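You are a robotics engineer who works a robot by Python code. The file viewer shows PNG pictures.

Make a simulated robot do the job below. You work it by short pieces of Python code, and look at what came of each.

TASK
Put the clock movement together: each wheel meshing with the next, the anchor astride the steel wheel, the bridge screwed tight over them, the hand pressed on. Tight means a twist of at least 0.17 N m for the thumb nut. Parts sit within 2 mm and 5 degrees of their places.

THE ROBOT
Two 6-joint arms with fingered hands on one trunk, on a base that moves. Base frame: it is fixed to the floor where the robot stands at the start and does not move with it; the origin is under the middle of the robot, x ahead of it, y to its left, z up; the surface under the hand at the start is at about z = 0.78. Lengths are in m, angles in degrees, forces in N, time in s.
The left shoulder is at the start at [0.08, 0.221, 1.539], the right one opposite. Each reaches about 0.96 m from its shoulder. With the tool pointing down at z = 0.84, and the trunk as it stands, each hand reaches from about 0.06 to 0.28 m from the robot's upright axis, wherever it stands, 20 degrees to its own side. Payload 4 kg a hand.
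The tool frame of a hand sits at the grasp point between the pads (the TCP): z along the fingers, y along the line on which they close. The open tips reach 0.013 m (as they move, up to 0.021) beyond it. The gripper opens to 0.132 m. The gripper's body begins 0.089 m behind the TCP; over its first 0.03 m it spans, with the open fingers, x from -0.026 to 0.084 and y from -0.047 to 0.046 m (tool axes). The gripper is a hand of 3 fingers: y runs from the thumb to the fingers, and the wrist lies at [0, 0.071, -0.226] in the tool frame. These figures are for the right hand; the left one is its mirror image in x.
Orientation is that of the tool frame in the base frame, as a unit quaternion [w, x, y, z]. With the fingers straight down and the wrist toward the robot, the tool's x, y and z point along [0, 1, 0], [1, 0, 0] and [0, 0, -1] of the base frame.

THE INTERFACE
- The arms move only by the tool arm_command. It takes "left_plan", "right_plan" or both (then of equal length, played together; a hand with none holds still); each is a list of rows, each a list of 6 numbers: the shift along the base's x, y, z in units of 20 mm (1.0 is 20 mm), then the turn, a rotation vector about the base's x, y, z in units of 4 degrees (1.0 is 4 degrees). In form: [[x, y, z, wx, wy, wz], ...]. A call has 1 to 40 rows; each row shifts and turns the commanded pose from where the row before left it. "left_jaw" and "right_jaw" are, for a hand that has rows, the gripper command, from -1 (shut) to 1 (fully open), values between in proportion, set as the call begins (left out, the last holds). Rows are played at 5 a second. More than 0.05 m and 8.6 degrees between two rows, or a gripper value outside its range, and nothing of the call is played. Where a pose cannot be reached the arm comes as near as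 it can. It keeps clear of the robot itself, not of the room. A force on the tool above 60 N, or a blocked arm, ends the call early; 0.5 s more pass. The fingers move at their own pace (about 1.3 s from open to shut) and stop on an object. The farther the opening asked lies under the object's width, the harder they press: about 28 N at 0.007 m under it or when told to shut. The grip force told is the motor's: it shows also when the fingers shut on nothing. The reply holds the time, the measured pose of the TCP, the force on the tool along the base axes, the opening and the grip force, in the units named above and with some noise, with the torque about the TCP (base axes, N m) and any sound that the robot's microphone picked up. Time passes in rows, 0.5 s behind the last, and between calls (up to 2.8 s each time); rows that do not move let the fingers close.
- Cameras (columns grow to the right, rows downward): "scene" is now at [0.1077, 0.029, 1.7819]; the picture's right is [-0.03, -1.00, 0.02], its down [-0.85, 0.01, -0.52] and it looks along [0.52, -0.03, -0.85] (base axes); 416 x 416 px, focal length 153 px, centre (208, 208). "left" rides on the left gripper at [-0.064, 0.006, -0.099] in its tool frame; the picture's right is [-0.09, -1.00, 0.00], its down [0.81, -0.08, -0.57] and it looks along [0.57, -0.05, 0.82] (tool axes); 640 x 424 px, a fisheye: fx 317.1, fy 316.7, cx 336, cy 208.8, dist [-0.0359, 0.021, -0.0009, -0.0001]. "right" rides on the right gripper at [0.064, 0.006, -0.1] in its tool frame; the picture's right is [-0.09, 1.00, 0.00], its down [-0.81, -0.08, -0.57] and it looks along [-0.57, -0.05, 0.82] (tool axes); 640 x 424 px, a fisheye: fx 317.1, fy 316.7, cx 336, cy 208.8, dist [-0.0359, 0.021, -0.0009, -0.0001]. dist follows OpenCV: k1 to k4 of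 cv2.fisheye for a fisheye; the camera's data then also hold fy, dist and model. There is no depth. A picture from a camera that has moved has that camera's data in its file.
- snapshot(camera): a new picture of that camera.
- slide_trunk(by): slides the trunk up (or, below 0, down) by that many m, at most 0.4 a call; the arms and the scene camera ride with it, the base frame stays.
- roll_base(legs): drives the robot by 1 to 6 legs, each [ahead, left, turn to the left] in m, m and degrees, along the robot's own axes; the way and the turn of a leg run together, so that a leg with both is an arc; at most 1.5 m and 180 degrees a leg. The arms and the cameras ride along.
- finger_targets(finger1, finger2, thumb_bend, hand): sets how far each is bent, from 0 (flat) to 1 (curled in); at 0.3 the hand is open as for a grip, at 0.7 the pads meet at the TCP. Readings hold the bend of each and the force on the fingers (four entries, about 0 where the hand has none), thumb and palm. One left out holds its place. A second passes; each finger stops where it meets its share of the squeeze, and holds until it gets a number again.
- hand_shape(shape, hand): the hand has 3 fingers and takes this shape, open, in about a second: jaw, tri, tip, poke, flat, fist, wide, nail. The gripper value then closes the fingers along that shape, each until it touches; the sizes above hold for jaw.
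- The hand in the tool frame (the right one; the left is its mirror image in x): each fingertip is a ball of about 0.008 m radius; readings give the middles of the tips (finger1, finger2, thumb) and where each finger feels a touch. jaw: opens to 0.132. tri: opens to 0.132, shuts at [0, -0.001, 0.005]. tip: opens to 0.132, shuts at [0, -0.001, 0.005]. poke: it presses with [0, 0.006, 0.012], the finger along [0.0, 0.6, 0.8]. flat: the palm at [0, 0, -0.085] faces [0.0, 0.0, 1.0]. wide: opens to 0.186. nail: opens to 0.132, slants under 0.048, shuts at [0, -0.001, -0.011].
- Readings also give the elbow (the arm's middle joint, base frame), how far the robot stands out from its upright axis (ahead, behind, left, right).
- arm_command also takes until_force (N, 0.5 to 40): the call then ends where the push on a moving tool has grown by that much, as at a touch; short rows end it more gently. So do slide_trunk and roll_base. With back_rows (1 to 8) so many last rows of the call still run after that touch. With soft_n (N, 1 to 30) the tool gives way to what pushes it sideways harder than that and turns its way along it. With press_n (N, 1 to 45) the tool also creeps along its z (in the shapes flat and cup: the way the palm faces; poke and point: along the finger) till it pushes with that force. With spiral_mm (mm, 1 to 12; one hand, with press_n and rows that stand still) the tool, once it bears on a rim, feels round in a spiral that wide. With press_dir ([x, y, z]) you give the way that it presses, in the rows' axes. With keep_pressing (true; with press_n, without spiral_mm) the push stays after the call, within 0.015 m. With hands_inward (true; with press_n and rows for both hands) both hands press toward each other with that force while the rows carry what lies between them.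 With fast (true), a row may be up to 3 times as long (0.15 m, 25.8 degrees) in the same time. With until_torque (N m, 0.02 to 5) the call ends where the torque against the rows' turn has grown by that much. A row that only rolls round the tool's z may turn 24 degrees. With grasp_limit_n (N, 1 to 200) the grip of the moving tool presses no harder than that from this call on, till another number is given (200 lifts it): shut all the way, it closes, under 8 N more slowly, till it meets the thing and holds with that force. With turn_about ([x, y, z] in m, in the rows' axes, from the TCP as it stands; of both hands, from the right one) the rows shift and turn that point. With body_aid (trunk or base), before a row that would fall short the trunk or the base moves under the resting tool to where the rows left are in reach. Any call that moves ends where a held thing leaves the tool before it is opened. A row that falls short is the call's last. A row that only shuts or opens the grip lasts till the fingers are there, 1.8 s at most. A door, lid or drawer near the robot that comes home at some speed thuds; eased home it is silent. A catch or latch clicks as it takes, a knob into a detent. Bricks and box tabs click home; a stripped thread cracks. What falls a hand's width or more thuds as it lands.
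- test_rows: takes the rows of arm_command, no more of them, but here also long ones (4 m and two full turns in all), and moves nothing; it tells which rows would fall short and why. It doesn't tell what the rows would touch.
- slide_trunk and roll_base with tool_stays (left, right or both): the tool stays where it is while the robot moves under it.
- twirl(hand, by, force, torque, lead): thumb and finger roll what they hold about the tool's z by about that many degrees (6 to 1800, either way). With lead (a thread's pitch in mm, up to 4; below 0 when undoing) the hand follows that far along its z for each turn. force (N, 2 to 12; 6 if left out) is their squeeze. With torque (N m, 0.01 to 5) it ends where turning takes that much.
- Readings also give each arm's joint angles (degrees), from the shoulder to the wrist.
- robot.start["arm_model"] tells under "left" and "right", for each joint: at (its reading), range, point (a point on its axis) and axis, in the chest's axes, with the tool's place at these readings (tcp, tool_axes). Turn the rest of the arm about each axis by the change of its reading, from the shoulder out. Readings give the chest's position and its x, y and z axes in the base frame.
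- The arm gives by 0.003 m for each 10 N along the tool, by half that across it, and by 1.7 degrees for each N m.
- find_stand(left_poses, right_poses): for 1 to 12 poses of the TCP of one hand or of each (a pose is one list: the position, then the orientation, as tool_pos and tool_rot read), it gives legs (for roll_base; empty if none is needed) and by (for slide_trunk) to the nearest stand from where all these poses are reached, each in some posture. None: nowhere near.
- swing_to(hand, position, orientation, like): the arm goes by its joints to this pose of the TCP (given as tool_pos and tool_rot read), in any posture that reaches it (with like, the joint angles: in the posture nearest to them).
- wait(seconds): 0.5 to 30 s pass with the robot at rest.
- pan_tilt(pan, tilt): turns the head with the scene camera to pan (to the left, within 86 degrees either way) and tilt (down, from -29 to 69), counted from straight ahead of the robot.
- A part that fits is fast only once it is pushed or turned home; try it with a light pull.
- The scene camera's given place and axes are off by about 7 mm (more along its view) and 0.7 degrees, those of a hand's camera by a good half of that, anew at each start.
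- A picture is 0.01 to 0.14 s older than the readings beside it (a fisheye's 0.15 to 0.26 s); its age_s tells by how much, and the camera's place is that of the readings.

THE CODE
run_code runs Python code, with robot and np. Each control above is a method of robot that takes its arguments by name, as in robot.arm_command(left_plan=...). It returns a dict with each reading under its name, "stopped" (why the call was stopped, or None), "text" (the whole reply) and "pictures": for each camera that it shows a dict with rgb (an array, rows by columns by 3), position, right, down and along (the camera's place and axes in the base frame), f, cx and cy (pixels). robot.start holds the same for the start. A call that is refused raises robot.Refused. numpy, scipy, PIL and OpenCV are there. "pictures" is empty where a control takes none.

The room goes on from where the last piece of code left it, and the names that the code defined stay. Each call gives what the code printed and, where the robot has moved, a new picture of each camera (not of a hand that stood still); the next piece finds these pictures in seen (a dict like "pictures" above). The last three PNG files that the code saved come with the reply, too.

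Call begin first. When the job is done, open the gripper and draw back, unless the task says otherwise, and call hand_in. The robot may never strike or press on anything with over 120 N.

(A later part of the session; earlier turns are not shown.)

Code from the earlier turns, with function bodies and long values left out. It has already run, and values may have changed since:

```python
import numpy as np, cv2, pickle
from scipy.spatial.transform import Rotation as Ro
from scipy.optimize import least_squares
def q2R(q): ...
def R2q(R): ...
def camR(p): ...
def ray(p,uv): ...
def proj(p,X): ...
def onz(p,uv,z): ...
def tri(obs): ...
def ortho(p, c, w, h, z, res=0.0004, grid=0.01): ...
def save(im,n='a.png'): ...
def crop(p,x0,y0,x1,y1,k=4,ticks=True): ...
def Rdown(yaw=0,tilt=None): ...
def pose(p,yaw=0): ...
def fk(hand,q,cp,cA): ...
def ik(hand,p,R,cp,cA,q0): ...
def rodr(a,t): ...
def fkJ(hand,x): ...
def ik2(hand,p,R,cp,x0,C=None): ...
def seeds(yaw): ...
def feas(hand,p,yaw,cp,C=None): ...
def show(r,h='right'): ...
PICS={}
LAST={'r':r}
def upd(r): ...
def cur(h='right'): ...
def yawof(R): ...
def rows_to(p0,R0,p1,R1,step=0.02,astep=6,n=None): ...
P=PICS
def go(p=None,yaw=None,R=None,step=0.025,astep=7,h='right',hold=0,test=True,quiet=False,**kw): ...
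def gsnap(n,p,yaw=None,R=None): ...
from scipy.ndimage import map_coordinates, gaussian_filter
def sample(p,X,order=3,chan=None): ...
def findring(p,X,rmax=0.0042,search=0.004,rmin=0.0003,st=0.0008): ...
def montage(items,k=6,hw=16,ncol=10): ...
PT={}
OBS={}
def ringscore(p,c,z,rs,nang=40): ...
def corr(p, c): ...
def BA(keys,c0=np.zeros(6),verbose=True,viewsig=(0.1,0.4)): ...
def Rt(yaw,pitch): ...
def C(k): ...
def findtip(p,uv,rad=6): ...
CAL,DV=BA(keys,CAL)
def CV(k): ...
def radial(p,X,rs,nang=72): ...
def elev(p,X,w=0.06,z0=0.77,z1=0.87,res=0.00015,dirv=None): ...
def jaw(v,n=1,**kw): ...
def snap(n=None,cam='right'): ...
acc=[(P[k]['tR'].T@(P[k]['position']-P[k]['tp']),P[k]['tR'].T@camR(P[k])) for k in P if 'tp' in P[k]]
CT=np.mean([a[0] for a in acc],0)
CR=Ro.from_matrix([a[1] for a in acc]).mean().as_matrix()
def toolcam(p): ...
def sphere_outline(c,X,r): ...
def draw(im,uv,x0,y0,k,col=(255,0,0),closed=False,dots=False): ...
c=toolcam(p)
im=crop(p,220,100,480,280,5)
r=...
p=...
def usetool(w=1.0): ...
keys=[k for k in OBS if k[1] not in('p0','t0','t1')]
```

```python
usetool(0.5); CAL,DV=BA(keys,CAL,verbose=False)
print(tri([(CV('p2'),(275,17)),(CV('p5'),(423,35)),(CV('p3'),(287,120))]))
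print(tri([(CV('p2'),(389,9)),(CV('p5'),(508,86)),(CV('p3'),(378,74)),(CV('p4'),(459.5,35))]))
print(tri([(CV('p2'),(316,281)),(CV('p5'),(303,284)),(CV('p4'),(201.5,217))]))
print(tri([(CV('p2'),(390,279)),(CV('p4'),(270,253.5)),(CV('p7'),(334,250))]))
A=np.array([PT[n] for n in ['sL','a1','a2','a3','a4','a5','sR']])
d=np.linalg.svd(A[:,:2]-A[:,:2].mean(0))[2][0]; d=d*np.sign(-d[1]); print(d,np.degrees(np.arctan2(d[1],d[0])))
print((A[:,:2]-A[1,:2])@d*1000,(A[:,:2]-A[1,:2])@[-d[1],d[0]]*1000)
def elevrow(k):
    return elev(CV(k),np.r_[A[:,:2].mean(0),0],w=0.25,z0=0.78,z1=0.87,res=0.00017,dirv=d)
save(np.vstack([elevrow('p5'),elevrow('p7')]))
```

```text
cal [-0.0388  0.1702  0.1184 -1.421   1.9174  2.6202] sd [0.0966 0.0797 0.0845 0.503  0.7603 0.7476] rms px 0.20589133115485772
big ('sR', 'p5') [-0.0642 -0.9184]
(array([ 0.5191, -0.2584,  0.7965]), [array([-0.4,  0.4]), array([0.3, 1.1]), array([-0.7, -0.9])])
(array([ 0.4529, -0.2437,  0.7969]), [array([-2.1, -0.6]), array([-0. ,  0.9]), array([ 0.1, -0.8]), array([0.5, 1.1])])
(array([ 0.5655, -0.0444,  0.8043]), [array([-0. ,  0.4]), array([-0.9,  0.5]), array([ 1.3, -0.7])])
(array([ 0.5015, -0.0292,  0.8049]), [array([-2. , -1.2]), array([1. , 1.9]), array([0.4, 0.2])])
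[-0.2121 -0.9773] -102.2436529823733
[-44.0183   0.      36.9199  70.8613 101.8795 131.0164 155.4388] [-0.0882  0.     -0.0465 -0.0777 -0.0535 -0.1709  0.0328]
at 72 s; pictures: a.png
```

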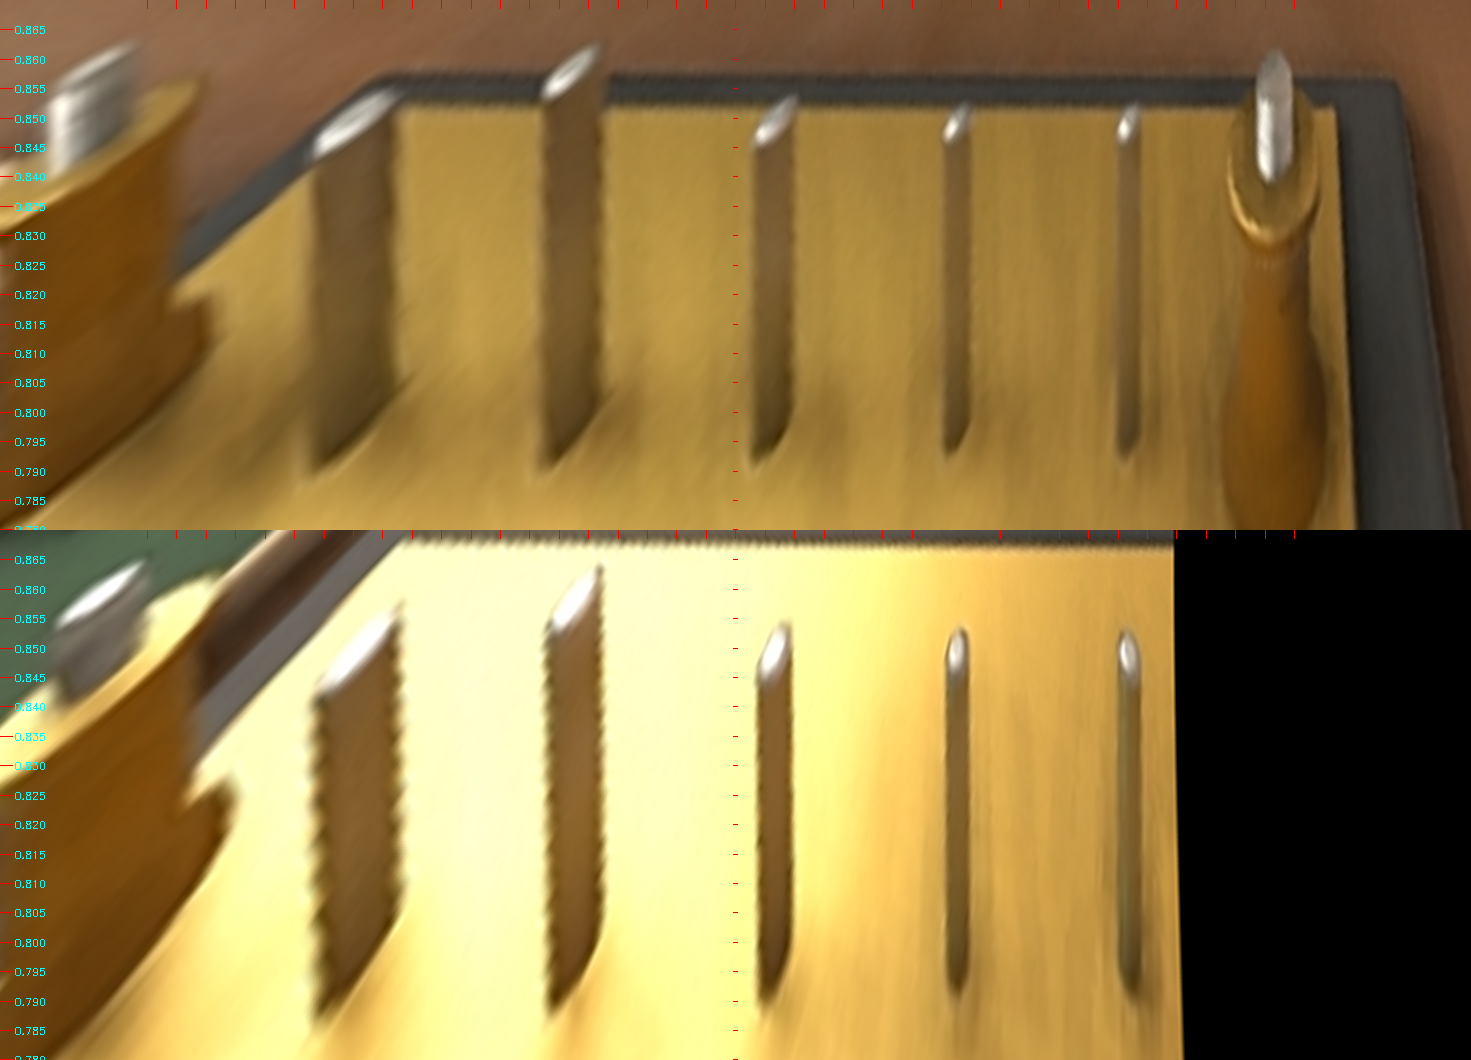

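```python
def sampuv(p,uv):
    if '_sp' not in p: sample(p,np.zeros((1,3)))
    return np.stack([map_coordinates(p['_sp'][c],[uv[...,1],uv[...,0]],order=3,prefilter=False,mode='nearest') for c in range(3)],-1)
def edgesearch(p,X,T,rng=3,minc=6,mask=None):
    uv=proj(p,X); t=proj(p,X+T*1e-4)-uv; t/=np.linalg.norm(t,axis=1)[:,None]+1e-12; n=np.c_[-t[:,1],t[:,0]]
    ds=np.arange(-rng-1,rng+1.01,0.25)
    prof=np.mean([sampuv(p,uv[:,None]+ds[None,:,None]*n[:,None]+a*t[:,None]) for a in(-1,0,1)],0)
    g=np.linalg.norm(np.gradient(prof,0.25,axis=1),axis=2); g=gaussian_filter(g,(0,1.5))
    pk=(g[:,1:-1]>=g[:,:-2])&(g[:,1:-1]>g[:,2:]); sc=np.where(pk,g[:,1:-1]*np.exp(-0.5*(ds[1:-1]/(0.7*rng))**2),0)
    i=sc.argmax(1)+1; j=np.arange(len(X)); a,b,c=g[j,i-1],g[j,i],g[j,i+1]
    off=ds[i]+0.25*0.5*(a-c)/np.minimum(a-2*b+c,-1e-9)
    H,W=p['rgb'].shape[:2]
    ok=(sc.max(1)>0)&(b>minc)&(np.abs(off)<=rng)&(uv[:,0]>3)&(uv[:,0]<W-4)&(uv[:,1]>3)&(uv[:,1]<H-4)
    if mask is not None:
        ok&=~mask[np.clip(uv[:,1].round().astype(int),0,H-1),np.clip(uv[:,0].round().astype(int),0,W-1)]
    return uv+off[:,None]*n,n,ok
def fingermask(p,dil=5):
    im=cv2.GaussianBlur(p['rgb'],(0,0),1.5).astype(int)
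    m=((im[...,2]-im[...,0]>8)&(im[...,2]-im[...,1]>3)).astype(np.uint8)
    m=cv2.morphologyEx(m,cv2.MORPH_OPEN,np.ones((5,5),np.uint8))
    m=cv2.morphologyEx(m,cv2.MORPH_CLOSE,cv2.getStructuringElement(cv2.MORPH_ELLIPSE,(9,9)))
    return cv2.dilate(m,cv2.getStructuringElement(cv2.MORPH_ELLIPSE,(2*dil+1,2*dil+1)))>0
def e_line(a,b,n):
    a=np.array(a,float);b=np.array(b,float); t=np.linspace(0.03,0.97,n)[:,None]
    return a+t*(b-a),np.tile((b-a)/np.linalg.norm(b-a),(n,1))
def e_cyl(c,a,b,r,n):
    a=np.array(a,float);b=np.array(b,float); ax=(b-a)/np.linalg.norm(b-a); w=c-a; w=w-ax*(w@ax); L=np.linalg.norm(w); w/=L; s_=np.cross(ax,w)
    ca=min(r/L,0.99); sa=np.sqrt(1-ca*ca); o=[e_line(a+r*(ca*w+k*sa*s_),b+r*(ca*w+k*sa*s_),n) for k in(-1,1)]
    return np.vstack([o[0][0],o[1][0]]),np.vstack([o[0][1],o[1][1]])
def e_circ(c0,R,r,n,a0=0,a1=360):
    a=np.radians(np.linspace(a0,a1,n,endpoint=(a1-a0<360)))[:,None]
    return c0+r*(np.cos(a)*R[:,0]+np.sin(a)*R[:,1]),-np.sin(a)*R[:,0]+np.cos(a)*R[:,1]
def cat(l): return np.vstack([a for a,b in l]),np.vstack([b for a,b in l])
# plate frame: origin at foot of a1, x along the row to the right, y away from the robot, z up (mm in params)
ang=np.degrees(np.arctan2(d[1],d[0])); RP=Ro.from_euler('z',ang,degrees=True).as_matrix(); OP=np.r_[PT['a1'][:2],0.797]
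PM=dict(sL=-44.,a2=37.,a3=71.,a4=102.,a5=131.,sR=155.5,r1=3.2,r2=2.75,r3=2.35,r4=2.,r5=1.75,rs=2.8,rp=5.5,rc=7.5,hp=46.,x0=-54.,x1=169.,y0=-34.,y1=34.,h1=53.,h2=62.,hs=61.)
def plate_edges(m,c,parts=None):
    L=[]; mm=0.001
    Q=np.array([[m['x0'],m['y0'],0],[m['x1'],m['y0'],0],[m['x1'],m['y1'],0],[m['x0'],m['y1'],0]])*mm
    for i,n in enumerate((60,25,60,25)): L.append(e_line(Q[i],Q[(i+1)%4],n))
    for i in range(1,6):
        if parts is not None and i not in parts: continue
        x=m.get('a%d'%i,0)*mm; h=(m['h2'] if i==2 else m['h1'])*mm
        L.append(e_cyl(c,[x,0,0.003],[x,0,h-0.004],m['r%d'%i]*mm,12))
    for k in('sL','sR'):
        x=m[k]*mm
        L.append(e_cyl(c,[x,0,(m['hp']+3)*mm],[x,0,(m['hs']-3)*mm],m['rs']*mm,4))
        L.append(e_cyl(c,[x,0,0.016],[x,0,0.034],m['rp']*mm,6))
        L.append(e_circ(np.array([x,0,m['hp']*mm]),np.eye(3),m['rc']*mm,20))
    return cat(L)
def toplate(p):
    q=dict(p); q['position']=RP.T@(p['position']-OP); q['right'],q['down'],q['along']=(RP.T@camR(p)).T; return q
def overlay(p,Xs,box=(0,0,640,424),k=2,cols=[(255,0,0),(0,255,0),(0,128,255)]):
    im=crop(p,*box,k)
    for X,c in zip(Xs,cols*3):
        if len(X): draw(im,proj(p,X) if X.shape[1]==3 else X,box[0],box[1],k,c,dots=True)
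    return im
views=['p1','p2','p3','p4','p5','p6','p7']
names=[k for k in PM if k not in('h1','h2','hs')]
tipn=['sL','a1','a2','a3','a4','a5','sR']; hh=np.array([62,53,62,53,53,53,60.])
x=np.r_[[PM[k] for k in names],hh,np.concatenate([DV[v] for v in views])]
for v in views: sample(P[v],np.zeros((1,3)))
base={v:toplate(corr(P[v],CAL)) for v in views}; nn=len(names)
def unpack(x):
    m=dict(PM); m.update(zip(names,x[:nn])); return m,x[nn:nn+7],x[nn+7:].reshape(-1,6)
for rng in (4,3,2,1.5):
    m,hh,dv=unpack(x); E={}
    for i,v in enumerate(views):
        c=corr(base[v],dv[i]); E[v]=edgesearch(c,*plate_edges(m,c['position']),rng=rng,mask=fingermask(P[v]))
    def f(x):
        m,hh,dv=unpack(x); res=[]
        for i,v in enumerate(views):
            c=corr(base[v],dv[i]); X,T=plate_edges(m,c['position']); q,n,ok=E[v]
            res.append((((proj(c,X)-q)*n).sum(1)*ok)/0.4)
            for j,t in enumerate(tipn):
                if (t,v) in OBS: res.append((proj(c,[m.get(t,0)/1000,0,hh[j]/1000])[0]-OBS[t,v])/0.5)
        return np.r_[np.concatenate(res),(dv[:,:3]/0.2).ravel(),(dv[:,3:]/0.7).ravel()]
    r=least_squares(f,x,loss='cauchy',f_scale=1.5,max_nfev=12); x=r.x
m,hh,dv=unpack(x); print({k:round(v,2) for k,v in m.items()},hh); print(dv.round(2)); print(np.median(np.abs(r.fun[r.fun!=0]))*0.4)
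PM=m
ims=[]
for i in (3,6):
    c=corr(base[views[i]],dv[i]); ims.append(overlay(c,[plate_edges(m,c['position'])[0]],(160,0,480,310),2.5))
save(np.hstack(ims))
```

```text
{'sL': np.float64(-44.76), 'a2': np.float64(37.22), 'a3': np.float64(71.22), 'a4': np.float64(102.32), 'a5': np.float64(131.42), 'sR': np.float64(155.94), 'r1': np.float64(3.33), 'r2': np.float64(2.88), 'r3': np.float64(2.35), 'r4': np.float64(1.89), 'r5': np.float64(1.9), 'rs': np.float64(2.87), 'rp': np.float64(5.88), 'rc': np.float64(7.8), 'hp': np.float64(47.14), 'x0': np.float64(-57.71), 'x1': np.float64(168.79), 'y0': np.float64(-33.64), 'y1': np.float64(33.9), 'h1': 53.0, 'h2': 62.0, 'hs': 61.0} [61.2428 52.6456 61.4065 52.6151 52.5206 52.3647 59.3823]
[[-0.26 -0.03  0.05  0.69  0.12 -0.34]
 [ 0.03  0.    0.09  0.15 -0.41 -0.03]
 [-0.08  0.06 -0.37 -0.39 -1.21  0.13]
 [-0.08 -0.4   0.29  0.56 -1.56  0.07]
 [-0.18 -0.02  0.01 -0.03  0.28  0.91]
 [ 0.07 -0.31  0.19  1.27 -0.56 -0.71]
 [-0.19  0.16 -0.39 -1.58  0.71  0.05]]
0.13721087555513856
at 72 s; pictures: a.png
```

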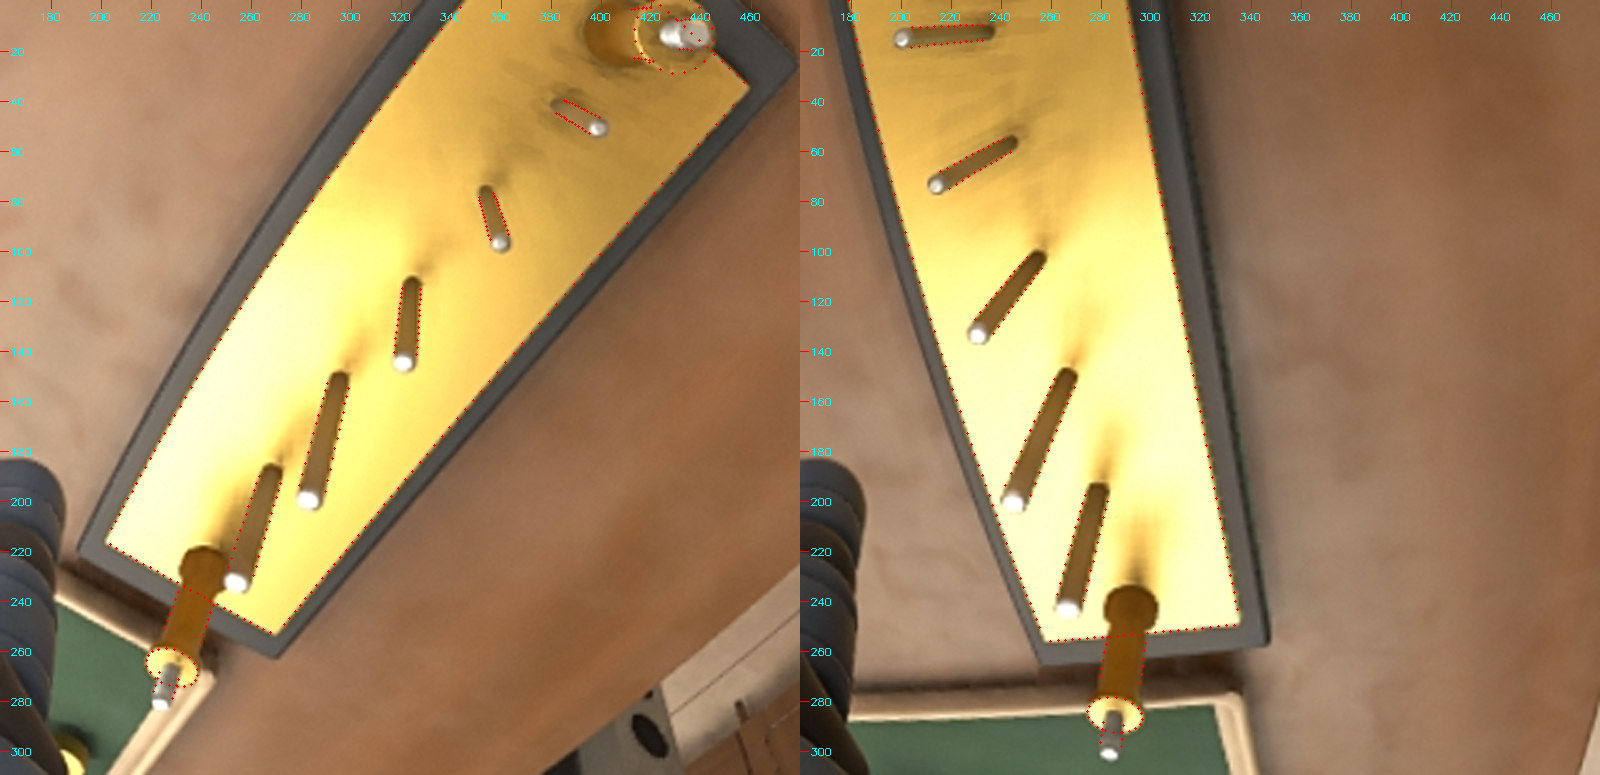

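```python
def top(p,X,z,w=0.07,res=0.00015):
    im=ortho(p,X,w,w,z,res=res,grid=0); n=im.shape[0]
    for q in np.arange(-0.1,0.1,0.005):
        c=int(round((q+w/2)/res)); cv2.line(im,(c,0),(c,8),(255,0,0),1); cv2.line(im,(0,c),(8,c),(255,0,0),1)
    cv2.drawMarker(im,(n//2,n//2),(255,0,0),cv2.MARKER_CROSS,10,1)
    return im
a=np.hstack([top(CV(v),PT[n],z) for n,v,z in [('barrel','t3',0.800),('wA','t6',0.8035),('wB','t4',0.8105)]])
b=np.hstack([top(CV(v),PT[n],z) for n,v,z in [('steel','t9',0.8175),('anchor','t3',0.8175),('anchor','t2',0.8175)]])
save(np.vstack([a,b]))
```

```text
at 72 s; pictures: a.png
```

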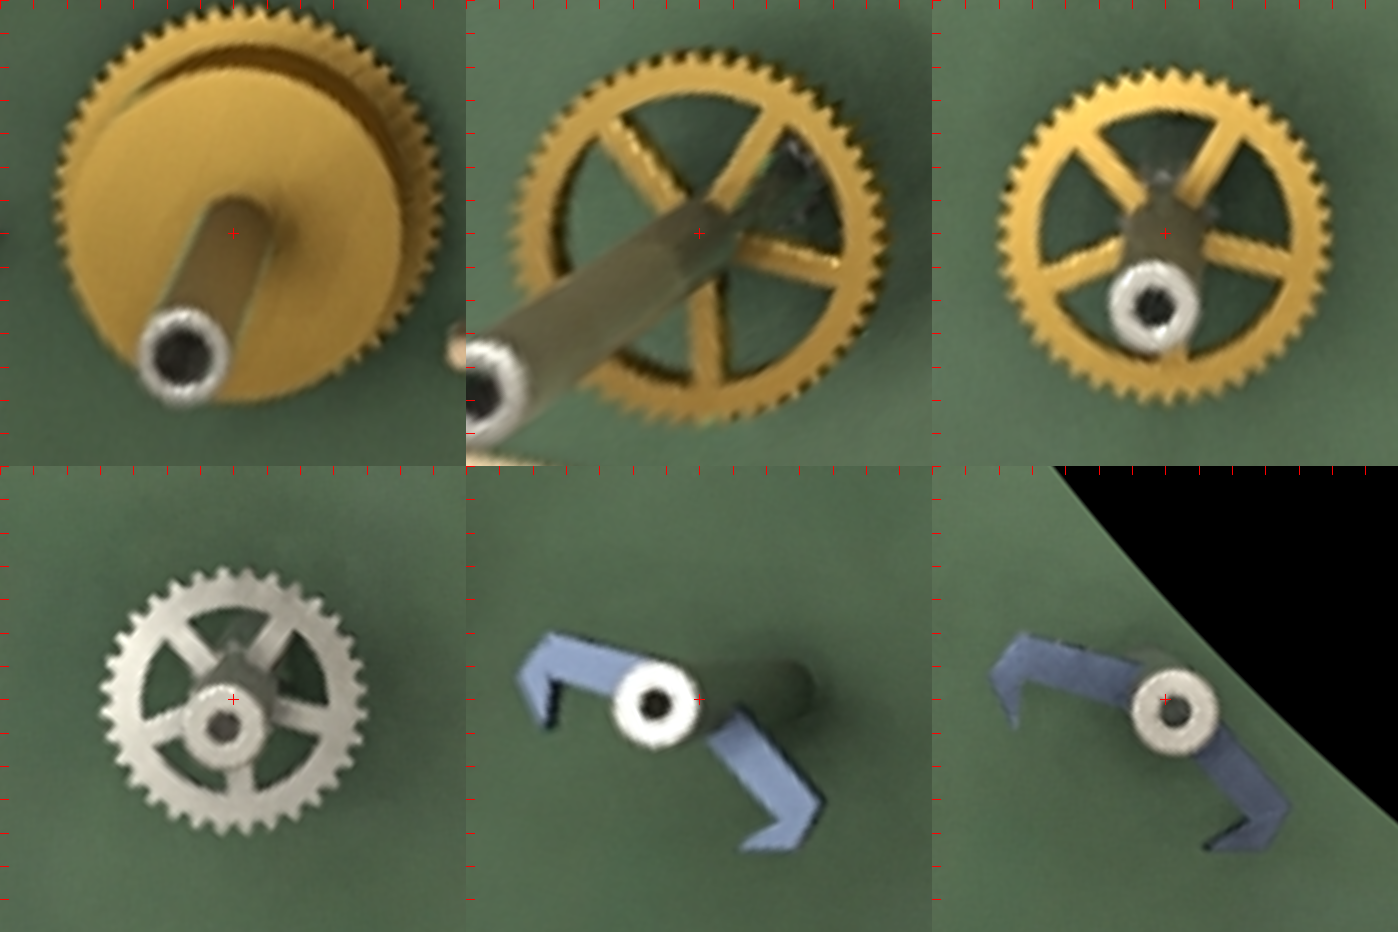

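```python
WM=dict(barrel=dict(R=25.2,dz=31.,rh=3.55),wA=dict(R=21.8,dz=27.3,rh=3.05),wB=dict(R=18.7,dz=20.3,rh=2.7),steel=dict(R=13.8,dz=13.3,rh=2.35))
RT=5.9
def tiltR(t): return Ro.from_rotvec([np.radians(t[0]),np.radians(t[1]),0]).as_matrix()
def wheel_edges(m,T,R,c,tube=True):
    ax=R[:,2]; mm=0.001
    L=[e_circ(T,R,RT*mm,24),e_circ(T,R,m['rh']*mm,12),e_circ(T-ax*m['dz']*mm,R,m['R']*mm,90)]
    if tube: L.append(e_cyl(c,T-ax*0.003,T-ax*(m['dz']-2)*mm,RT*mm,8))
    return cat(L)
ims=[]
for n,vs in dict(barrel=['t2','t3','t7','t8'],wA=['t2','t3','t4','t5','t6'],wB=['t2','t3','t4','t5','t6'],steel=['t8','t9','t10']).items():
    cams=[CV(v) for v in vs]; x=np.r_[WM[n]['R'],WM[n]['dz'],WM[n]['rh'],0,0,np.zeros(3*len(vs))]
    def gen(x,i): return wheel_edges(dict(R=x[0],dz=x[1],rh=x[2]),PT[n]+x[5+3*i:8+3*i]/1000,tiltR(x[3:5]),cams[i]['position'])
    for rng in (3,2,1.5):
        E=[edgesearch(c,*gen(x,i),rng=rng) for i,c in enumerate(cams)]
        def f(x): return np.r_[np.concatenate([((proj(c,gen(x,i)[0])-E[i][0])*E[i][1]).sum(1)*E[i][2]/0.4 for i,c in enumerate(cams)]),x[5:]/0.2]
        r=least_squares(f,x,loss='cauchy',f_scale=1.5,max_nfev=15); x=r.x
    print(n,x.round(2),np.median(np.abs(r.fun[r.fun!=0]))*0.4); WM[n].update(R=x[0],dz=x[1],rh=x[2])
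    i=len(vs)-1 if n!='barrel' else 2; uv=proj(cams[i],PT[n]-[0,0,0.015])[0].astype(int); x0,y0=max(uv[0]-60,0),max(uv[1]-60,0)
    ims.append(overlay(cams[i],[gen(x,i)[0]],(x0,y0,x0+120,y0+120),3.3))
save(np.hstack(ims))
```

```text
barrel [25.04 31.04  3.57 -0.11  0.22 -0.24  0.02 -0.09 -0.21 -0.08 -0.19 -0.32 -0.31  0.12  0.07 -0.13  0.08] 0.1635976500968441
wA [21.91 26.17  2.98 -0.31  0.34  0.01  0.01 -0.01 -0.02 -0.05 -0.15 -0.14 -0.06  0.24 -0.13 -0.22  0.04 -0.16 -0.43  0.21] 0.16786359284150337
wB [18.89 19.37  2.63 -0.26  0.14  0.06  0.19 -0.53  0.02  0.1  -0.09  0.01  0.06  0.12 -0.1   0.05  0.15 -0.13 -0.06 -0.01] 0.13769821733872195
steel [13.99 12.4   2.21 -1.22  0.21 -0.05 -0.14  0.4  -0.04  0.03 -0.01  0.28  0.29 -0.82] 0.14457937315040004
at 72 s; pictures: a.png
```

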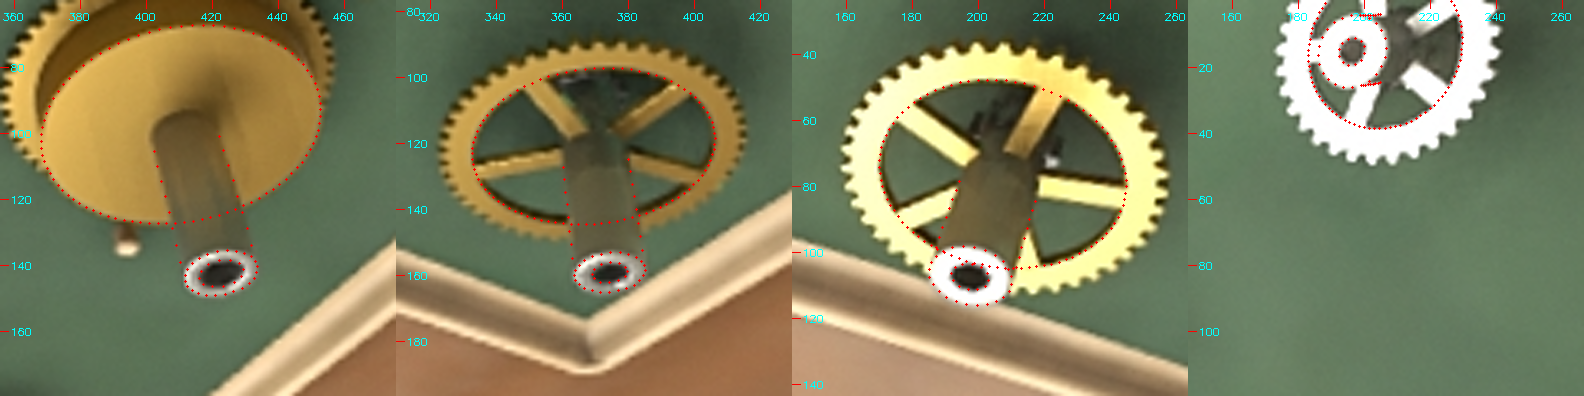

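```python
def fitwheel(n,p,T0,t0=(0,0),rngs=(5,3,2,1.5),sigT=(3,3,1.0),sigt=3,mask=True,tube=True):
    # in the tool frame turned so z is up (x_tool, -y_tool, -z_tool)
    c=flipcam(p); x=np.r_[np.array(T0)*1000,t0]; x0=x.copy(); mk=fingermask(p,4) if mask else None
    gen=lambda x: wheel_edges(WM[n],x[:3]/1000,tiltR(x[3:5]),c['position'],tube)
    for rng in rngs:
        E=edgesearch(c,*gen(x),rng=rng,mask=mk)
        f=lambda x: np.r_[((proj(c,gen(x)[0])-E[0])*E[1]).sum(1)*E[2]/0.4,(x[:3]-x0[:3])/sigT,(x[3:]-x0[3:])/sigt]
        r=least_squares(f,x,loss='cauchy',f_scale=1.5,max_nfev=20); x=r.x
    T=x[:3]/1000; R=tiltR(x[3:5]); B=T-R[:,2]*0.046
    print(n,'top',(T*1000).round(2),'tilt',x[3:].round(2),'bottom',(B*1000).round(2),'n',E[2].sum(),'med',round(np.median(np.abs(r.fun[:-5][E[2]]))*0.4,2))
    return T,R,gen(x)[0],c
FL=np.diag([1.,-1,-1])   # H frame: tool x, -tool y, up
def flipcam(p):
    sample(p,np.zeros((1,3)))
    c=toolcam(p); c['position']=FL@c['position']; c['right'],c['down'],c['along']=(FL@camR(c)).T; return c
def H2W(): 
    tp,tR=cur(); return tp,tR@FL
def W2H(X):
    tp,RH=H2W(); return RH.T@(np.array(X)-tp)
def over(X,z,yaw,off=(0,-0.0034)):
    RH=Rdown(yaw)@FL; q=np.array(X)-RH@np.r_[off,0]; q[2]=z; return q
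r=jaw(-0.45)
go(over(PT['barrel'],0.858,-135),-135,hold=2)
p=snap('g'); T0=W2H(PT['barrel']); print(T0*1000)
T,R,X,c=fitwheel('barrel',p,T0)
save(overlay(c,[X],(220,40,470,260),4))
```

```text
t 73.9 stop: None pos [0.6522, 0.207, 0.8572] F [-0.3, -0.4, -0.3] M [-0.02, 0.0, 0.01] gap 0.0369 gf 0.1 q [-9.1, 4.3, 0.0, 104.6, 29.1, -80.7, 135.3]
  >> right joints allow a turn about the tool's z of: [30.0, -60.0]
[ -0.7222  -2.5268 -26.1802]
barrel top [ -0.45  -4.29 -26.31] tilt [ 0.13 -0.38] bottom [ -0.14  -4.18 -72.3 ] n 128 med 0.17
at 74 s; pictures: scene, right, a.png
```

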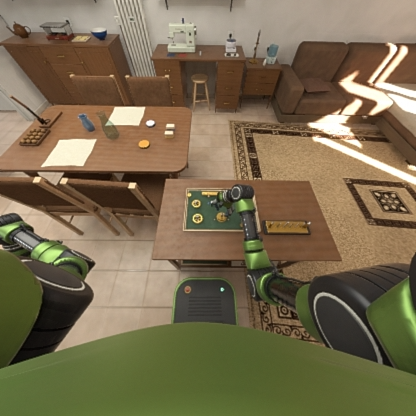

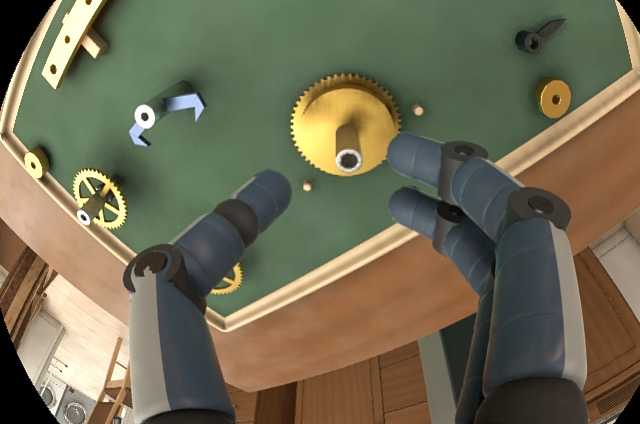

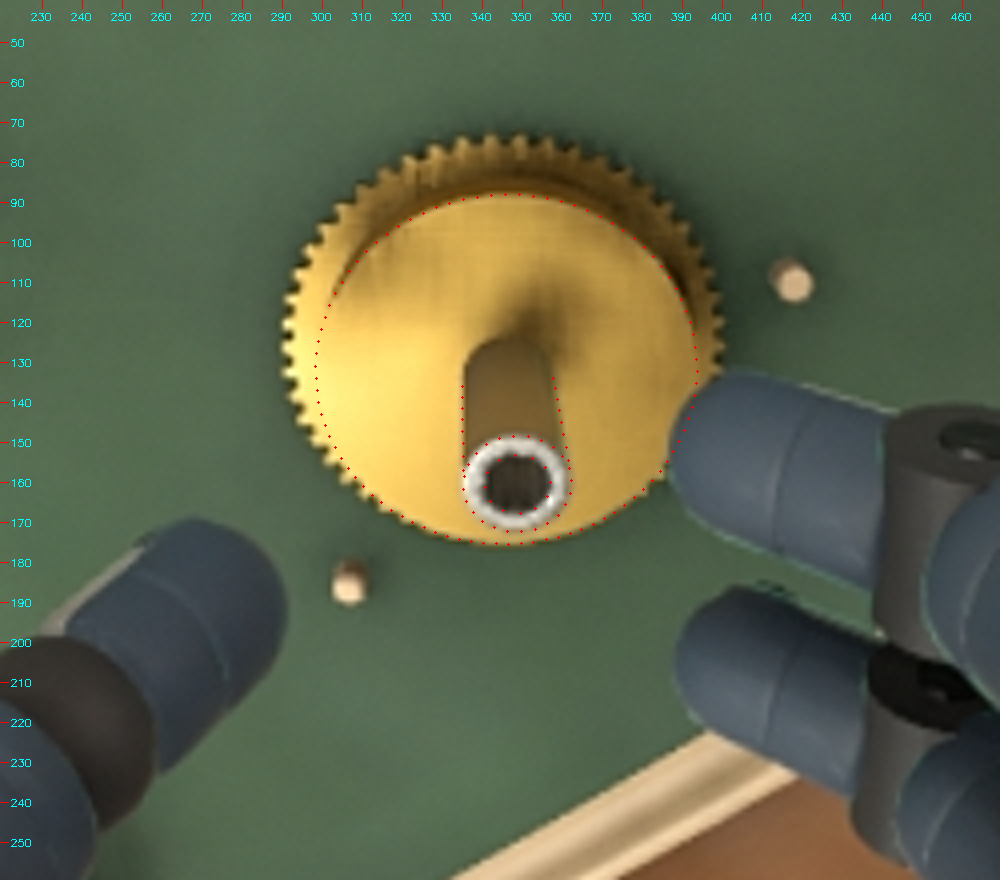

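```python
def mvH(dH,step=0.01,hold=2,w=(0,0,0),quiet=False,n=None,**kw):
    tp,RH=H2W(); d=RH@np.array(dH,float); return mvW(d,step,hold,RH@np.array(w,float),quiet,n,**kw)
def mvW(d,step=0.01,hold=2,w=(0,0,0),quiet=False,n=None,astep=5,**kw):
    d=np.array(d,float); w=np.array(w,float)
    n=n or int(max(1,np.ceil(np.linalg.norm(d)/step),np.ceil(np.linalg.norm(w)/astep)))
    r=upd(robot.arm_command(right_plan=[list(map(float,np.r_[d/n/0.02,w/n/4]))]*n+[[0]*6]*hold,**kw))
    if not quiet: show(r)
    return r
G=np.array([0,-0.0034,0.004])
mvH(T-G)
p=snap('g'); T,R,X,c=fitwheel('barrel',p,G)
r=jaw(-1,n=3,grasp_limit_n=8); show(r); print(r['right_fingertips'],r['right_finger forces'])
p=snap('g'); T,R,X,c=fitwheel('barrel',p,T)
im=overlay(c,[X],(220,60,470,280),4)
for Y in p['tips']: draw(im,sphere_outline(c,FL@Y,0.008),220,60,4,(0,255,0))
save(im)
```

```text
t 75.1 stop: None pos [0.6505, 0.2076, 0.8279] F [-0.3, -0.3, -0.3] M [-0.02, -0.04, 0.0] gap 0.0369 gf 0.0 q [-9.1, 3.4, 0.0, 100.6, 29.6, -76.5, 132.8]
  >> right joints allow a turn about the tool's z of: [30.0, -60.0]
barrel top [-0.31 -3.27  2.67] tilt [-0.06 -0.37] bottom [ -0.01  -3.32 -43.33] n 124 med 0.2
t 77.6 stop: None pos [0.6504, 0.2075, 0.8276] F [-0.1, 0.0, 0.3] M [0.02, 0.0, 0.0] gap 0.0011 gf 5.7 q [-9.1, 3.4, 0.0, 100.6, 29.6, -76.4, 132.8]
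  >> right joints allow a turn about the tool's z of: [30.0, -60.0]
[[0.012, 0.0076, 0.004], [-0.0114, 0.0117, 0.0049], [0.0, -0.0055, 0.0033]] [1.3, 3.5, 0.0, 0.0, 3.9, 0.1]
barrel top [ 2.34 -3.66  4.8 ] tilt [-1.92  1.54] bottom [  1.1   -5.21 -41.15] n 50 med 0.61
at 78 s; pictures: scene, right, a.png
```

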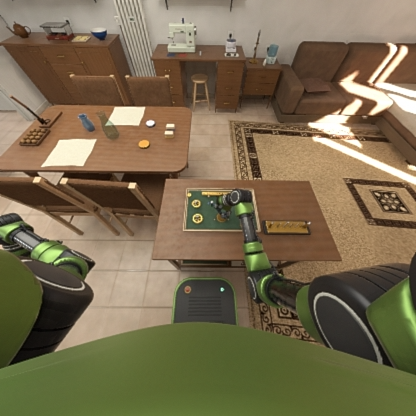

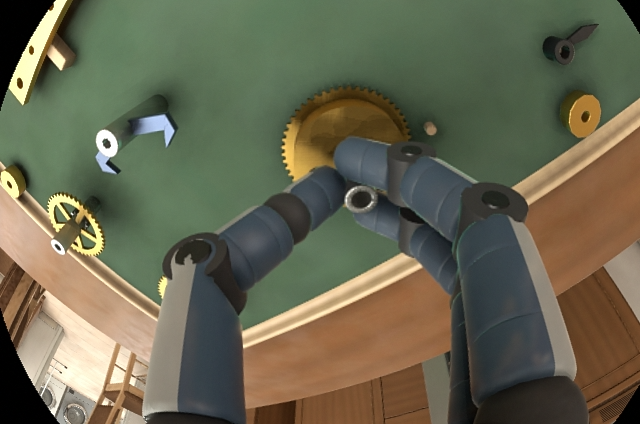

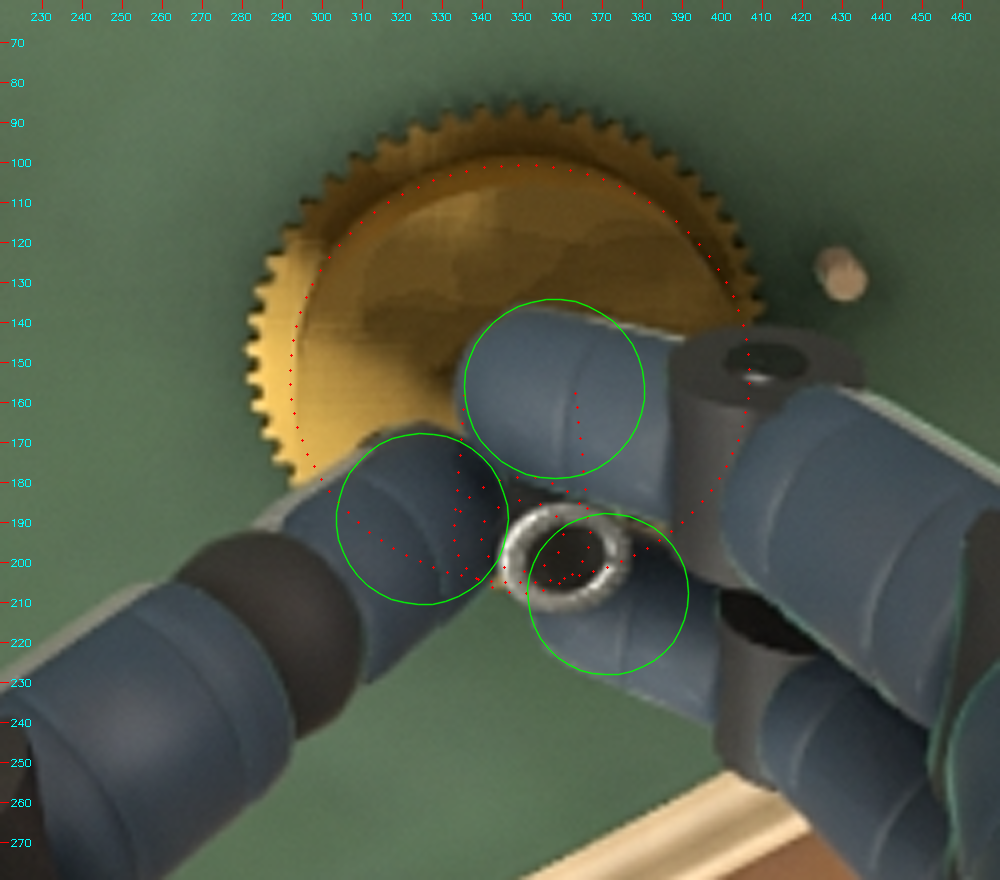

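```python
PICS['bv']=p
r=jaw(-0.3,n=3); show(r)
p=snap('g'); T,R,X,c=fitwheel('barrel',p,G)
im=overlay(c,[X],(220,60,470,280),4)
save(im)
```

```text
t 79.3 stop: None pos [0.6504, 0.2075, 0.8278] F [-0.2, 0.7, -1.1] M [0.01, 0.02, -0.05] gap 0.046 gf 0.2 q [-9.1, 3.4, 0.0, 100.7, 29.6, -76.5, 132.8]
  >> right joints allow a turn about the tool's z of: [30.0, -60.0]
barrel top [-0.63 -3.6   3.16] tilt [-0.01 -0.42] bottom [ -0.29  -3.61 -42.84] n 126 med 0.2
at 79 s; pictures: scene, right, a.png
```

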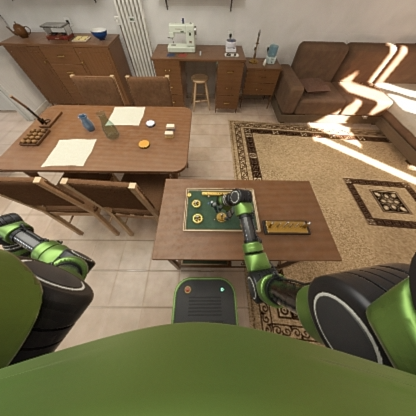

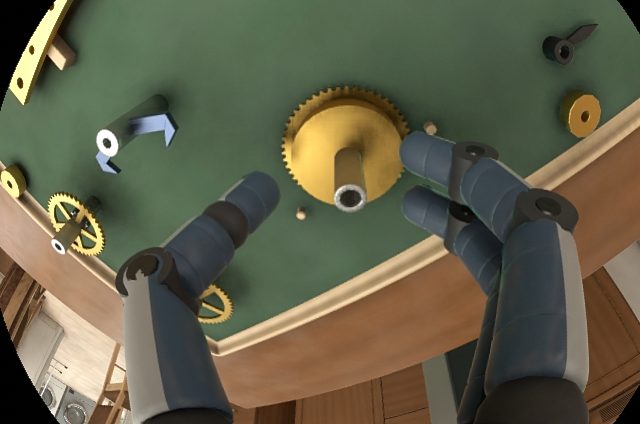

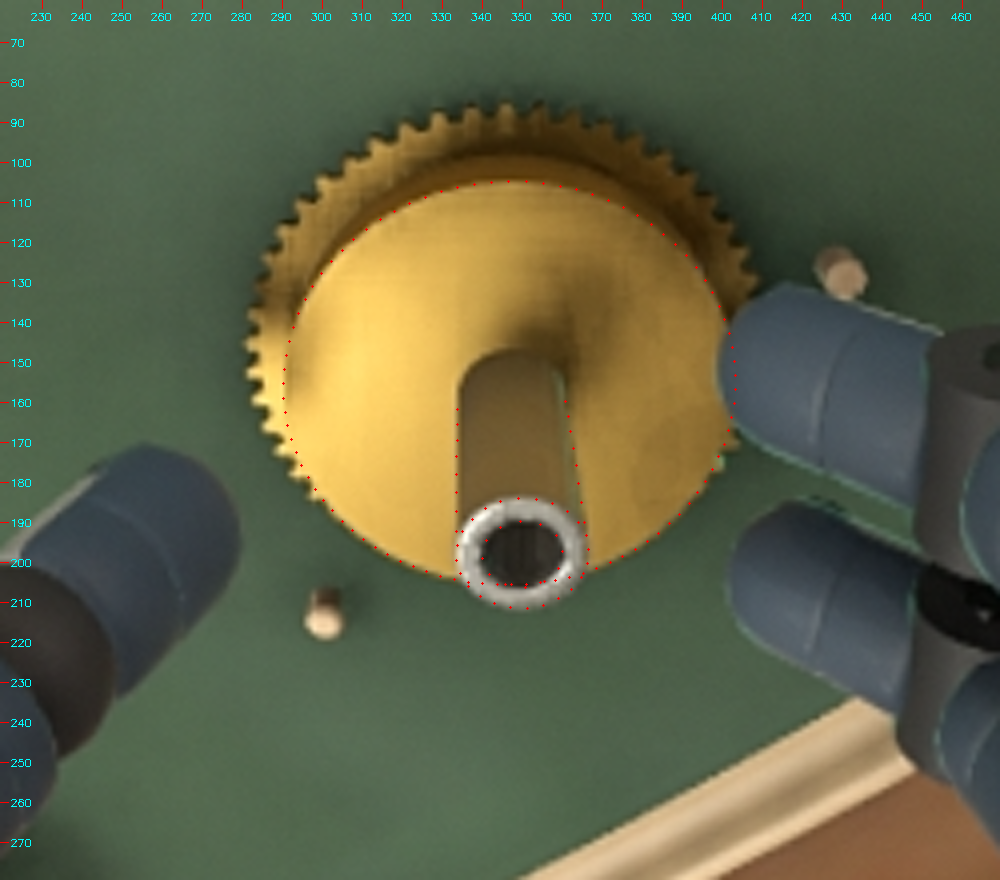

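```python
for dz in (31,38,39,40,41,42,46): print(dz,proj(c,T+[0.025,0,-dz/1000])[0],proj(c,T+[0.031,0,-dz/1000])[0])
pg1=tri([(CV('t3'),(484,109)),(CV('t7'),(467,54.5)),(CV('t8'),(366,171))]); pg2=tri([(CV('t3'),(412,184)),(CV('t7'),(394,134.5)),(CV('t2'),(472,117.5))])
print(pg1,pg2)
for g in (pg1,pg2):
    d=g[0]-PT['barrel']; print(np.hypot(*d[:2]),np.degrees(np.arctan2(d[1],d[0])))
print('tray floor',tri([(CV('t3'),(345,312)),(CV('t5'),(311,258)),(CV('t2'),(343,266))]))
```

```text
31 [342.4768 105.6023] [341.1884  91.6998]
38 [342.1078 101.0827] [340.874   87.8323]
39 [342.0578 100.4733] [340.8316  87.3115]
40 [342.0086  99.8723] [340.7897  86.798 ]
41 [341.9599  99.2797] [340.7484  86.2918]
42 [341.9119  98.6952] [340.7076  85.7928]
46 [341.726   96.4357] [340.5498  83.8646]
(array([0.6262, 0.1714, 0.7908]), [array([0.6, 0. ]), array([-0.6,  0.5]), array([-0.1, -0.4])]) (array([0.6423, 0.2506, 0.7897]), [array([ 0., -0.]), array([0.2, 0.1]), array([-0.2, -0.2])])
0.041843124832631876 -124.36274493824459
0.045281667070162936 99.52968735918898
tray floor (array([0.6162, 0.424 , 0.7853]), [array([-0.9,  0.7]), array([-0.8,  0.4]), array([ 1.5, -1.4])])
at 79 s; pictures: none, as the robot has not moved
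```

```python
r=jaw(0.0,n=2); print(r['right_finger_gap'],r['right_fingertips'])
go(over(PT['barrel'],0.826,-162,(0,-0.0011)),-162,hold=2)
p=snap('g'); T,R,X,c=fitwheel('barrel',p,W2H(PT['barrel']))
G=np.array([0,-0.0011,0.031+0.002-0.0048])
mvH(T-G,step=0.006,until_force=4)
p=snap('g'); T,R,X,c=fitwheel('barrel',p,G)
im=overlay(c,[X],(200,60,490,300),4)
for Y in p['tips']: draw(im,sphere_outline(c,FL@Y,0.008),200,60,4,(0,255,0))
save(im); print(p['tips'])
```

```text
0.0651 [[0.0125, 0.0408, 0.0055], [-0.0122, 0.0415, 0.0046], [-0.0002, -0.0416, 0.0035]]
t 82.1 stop: None pos [0.6523, 0.2069, 0.8255] F [0.3, -0.1, -0.4] M [0.0, 0.0, -0.01] gap 0.0651 gf 0.1 q [-13.3, 0.6, 0.0, 103.4, 11.5, -65.7, 162.6]
  >> right joints allow a turn about the tool's z of: [0.0, -90.0]
barrel top [ 0.19 -3.45  5.52] tilt [0.22 0.04] bottom [  0.16  -3.28 -40.48] n 128 med 0.19
t 83.6 stop: None pos [0.6484, 0.2055, 0.8023] F [-0.6, 0.4, 1.2] M [0.0, 0.0, 0.01] gap 0.0651 gf 0.0 q [-13.2, -0.1, 0.0, 100.4, 11.9, -62.0, 161.5]
  >> right joints allow a turn about the tool's z of: [0.0, -100.0]
barrel top [-0.14 -0.75 28.12] tilt [0.31 0.08] bottom [ -0.2   -0.5  -17.88] n 128 med 0.18
[[ 0.0125  0.0408  0.0055]
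 [-0.0122  0.0415  0.0046]
 [-0.0002 -0.0416  0.0035]]
at 84 s; pictures: scene, right, a.png
```

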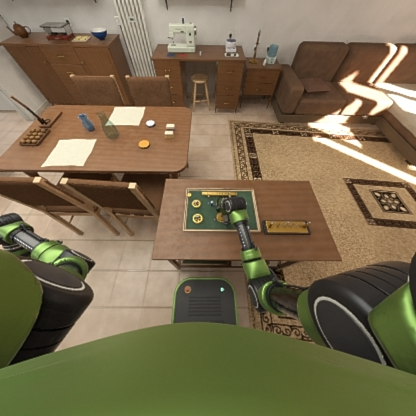

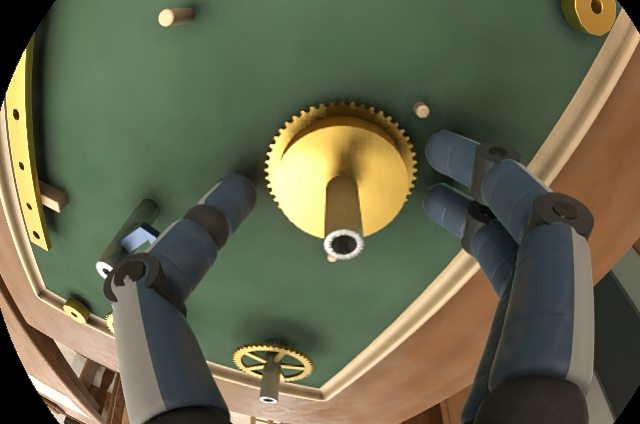

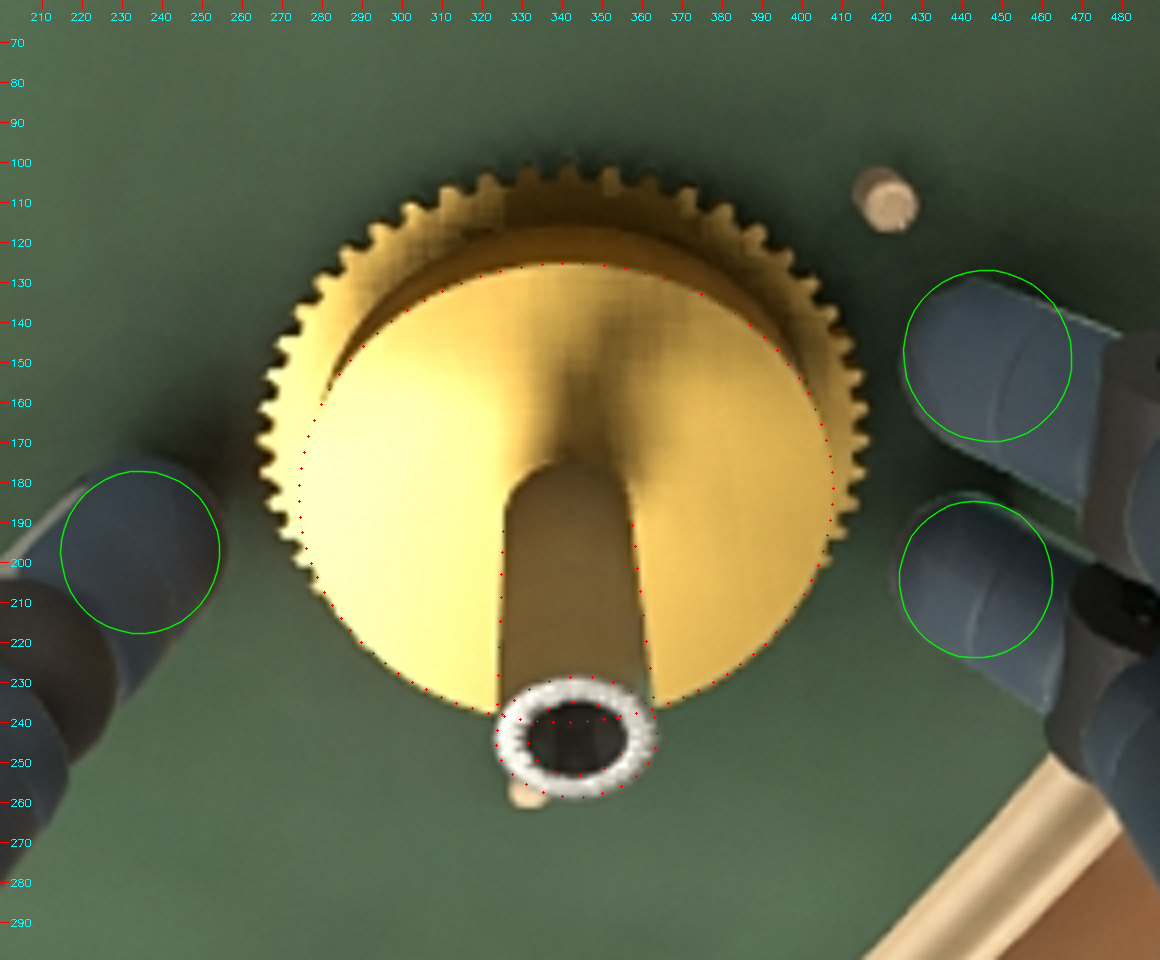

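```python
def handview(n,T0,box=(200,60,490,300),k=4,name='g',t0=(0,0),**kw):
    p=snap(name); T,R,X,c=fitwheel(n,p,T0,t0,**kw)
    im=overlay(c,[X],box,k)
    for Y in p['tips']: draw(im,sphere_outline(c,FL@Y,0.008),box[0],box[1],k,(0,255,0))
    save(im); return T,R
r=jaw(-1,n=3,grasp_limit_n=10); show(r); print(r['right_fingertips'],r['right_finger forces'])
T,R=handview('barrel',T)
```

```text
t 85.4 stop: None pos [0.6483, 0.2055, 0.8021] F [0.4, -0.4, -0.1] M [0.02, 0.02, -0.03] gap 0.0421 gf 9.5 q [-13.2, -0.1, 0.0, 100.4, 11.9, -62.0, 161.5]
  >> right joints allow a turn about the tool's z of: [0.0, -100.0]
[[0.0128, 0.0306, 0.0062], [-0.0121, 0.0298, 0.0051], [-0.001, -0.0296, 0.004]] [5.3, 4.5, 0.1, 0.1, 9.6, 0.0]
barrel top [ 0.25 -2.64 28.74] tilt [2.   0.13] bottom [  0.15  -1.03 -17.23] n 116 med 0.11
at 85 s; pictures: scene, right, a.png
```

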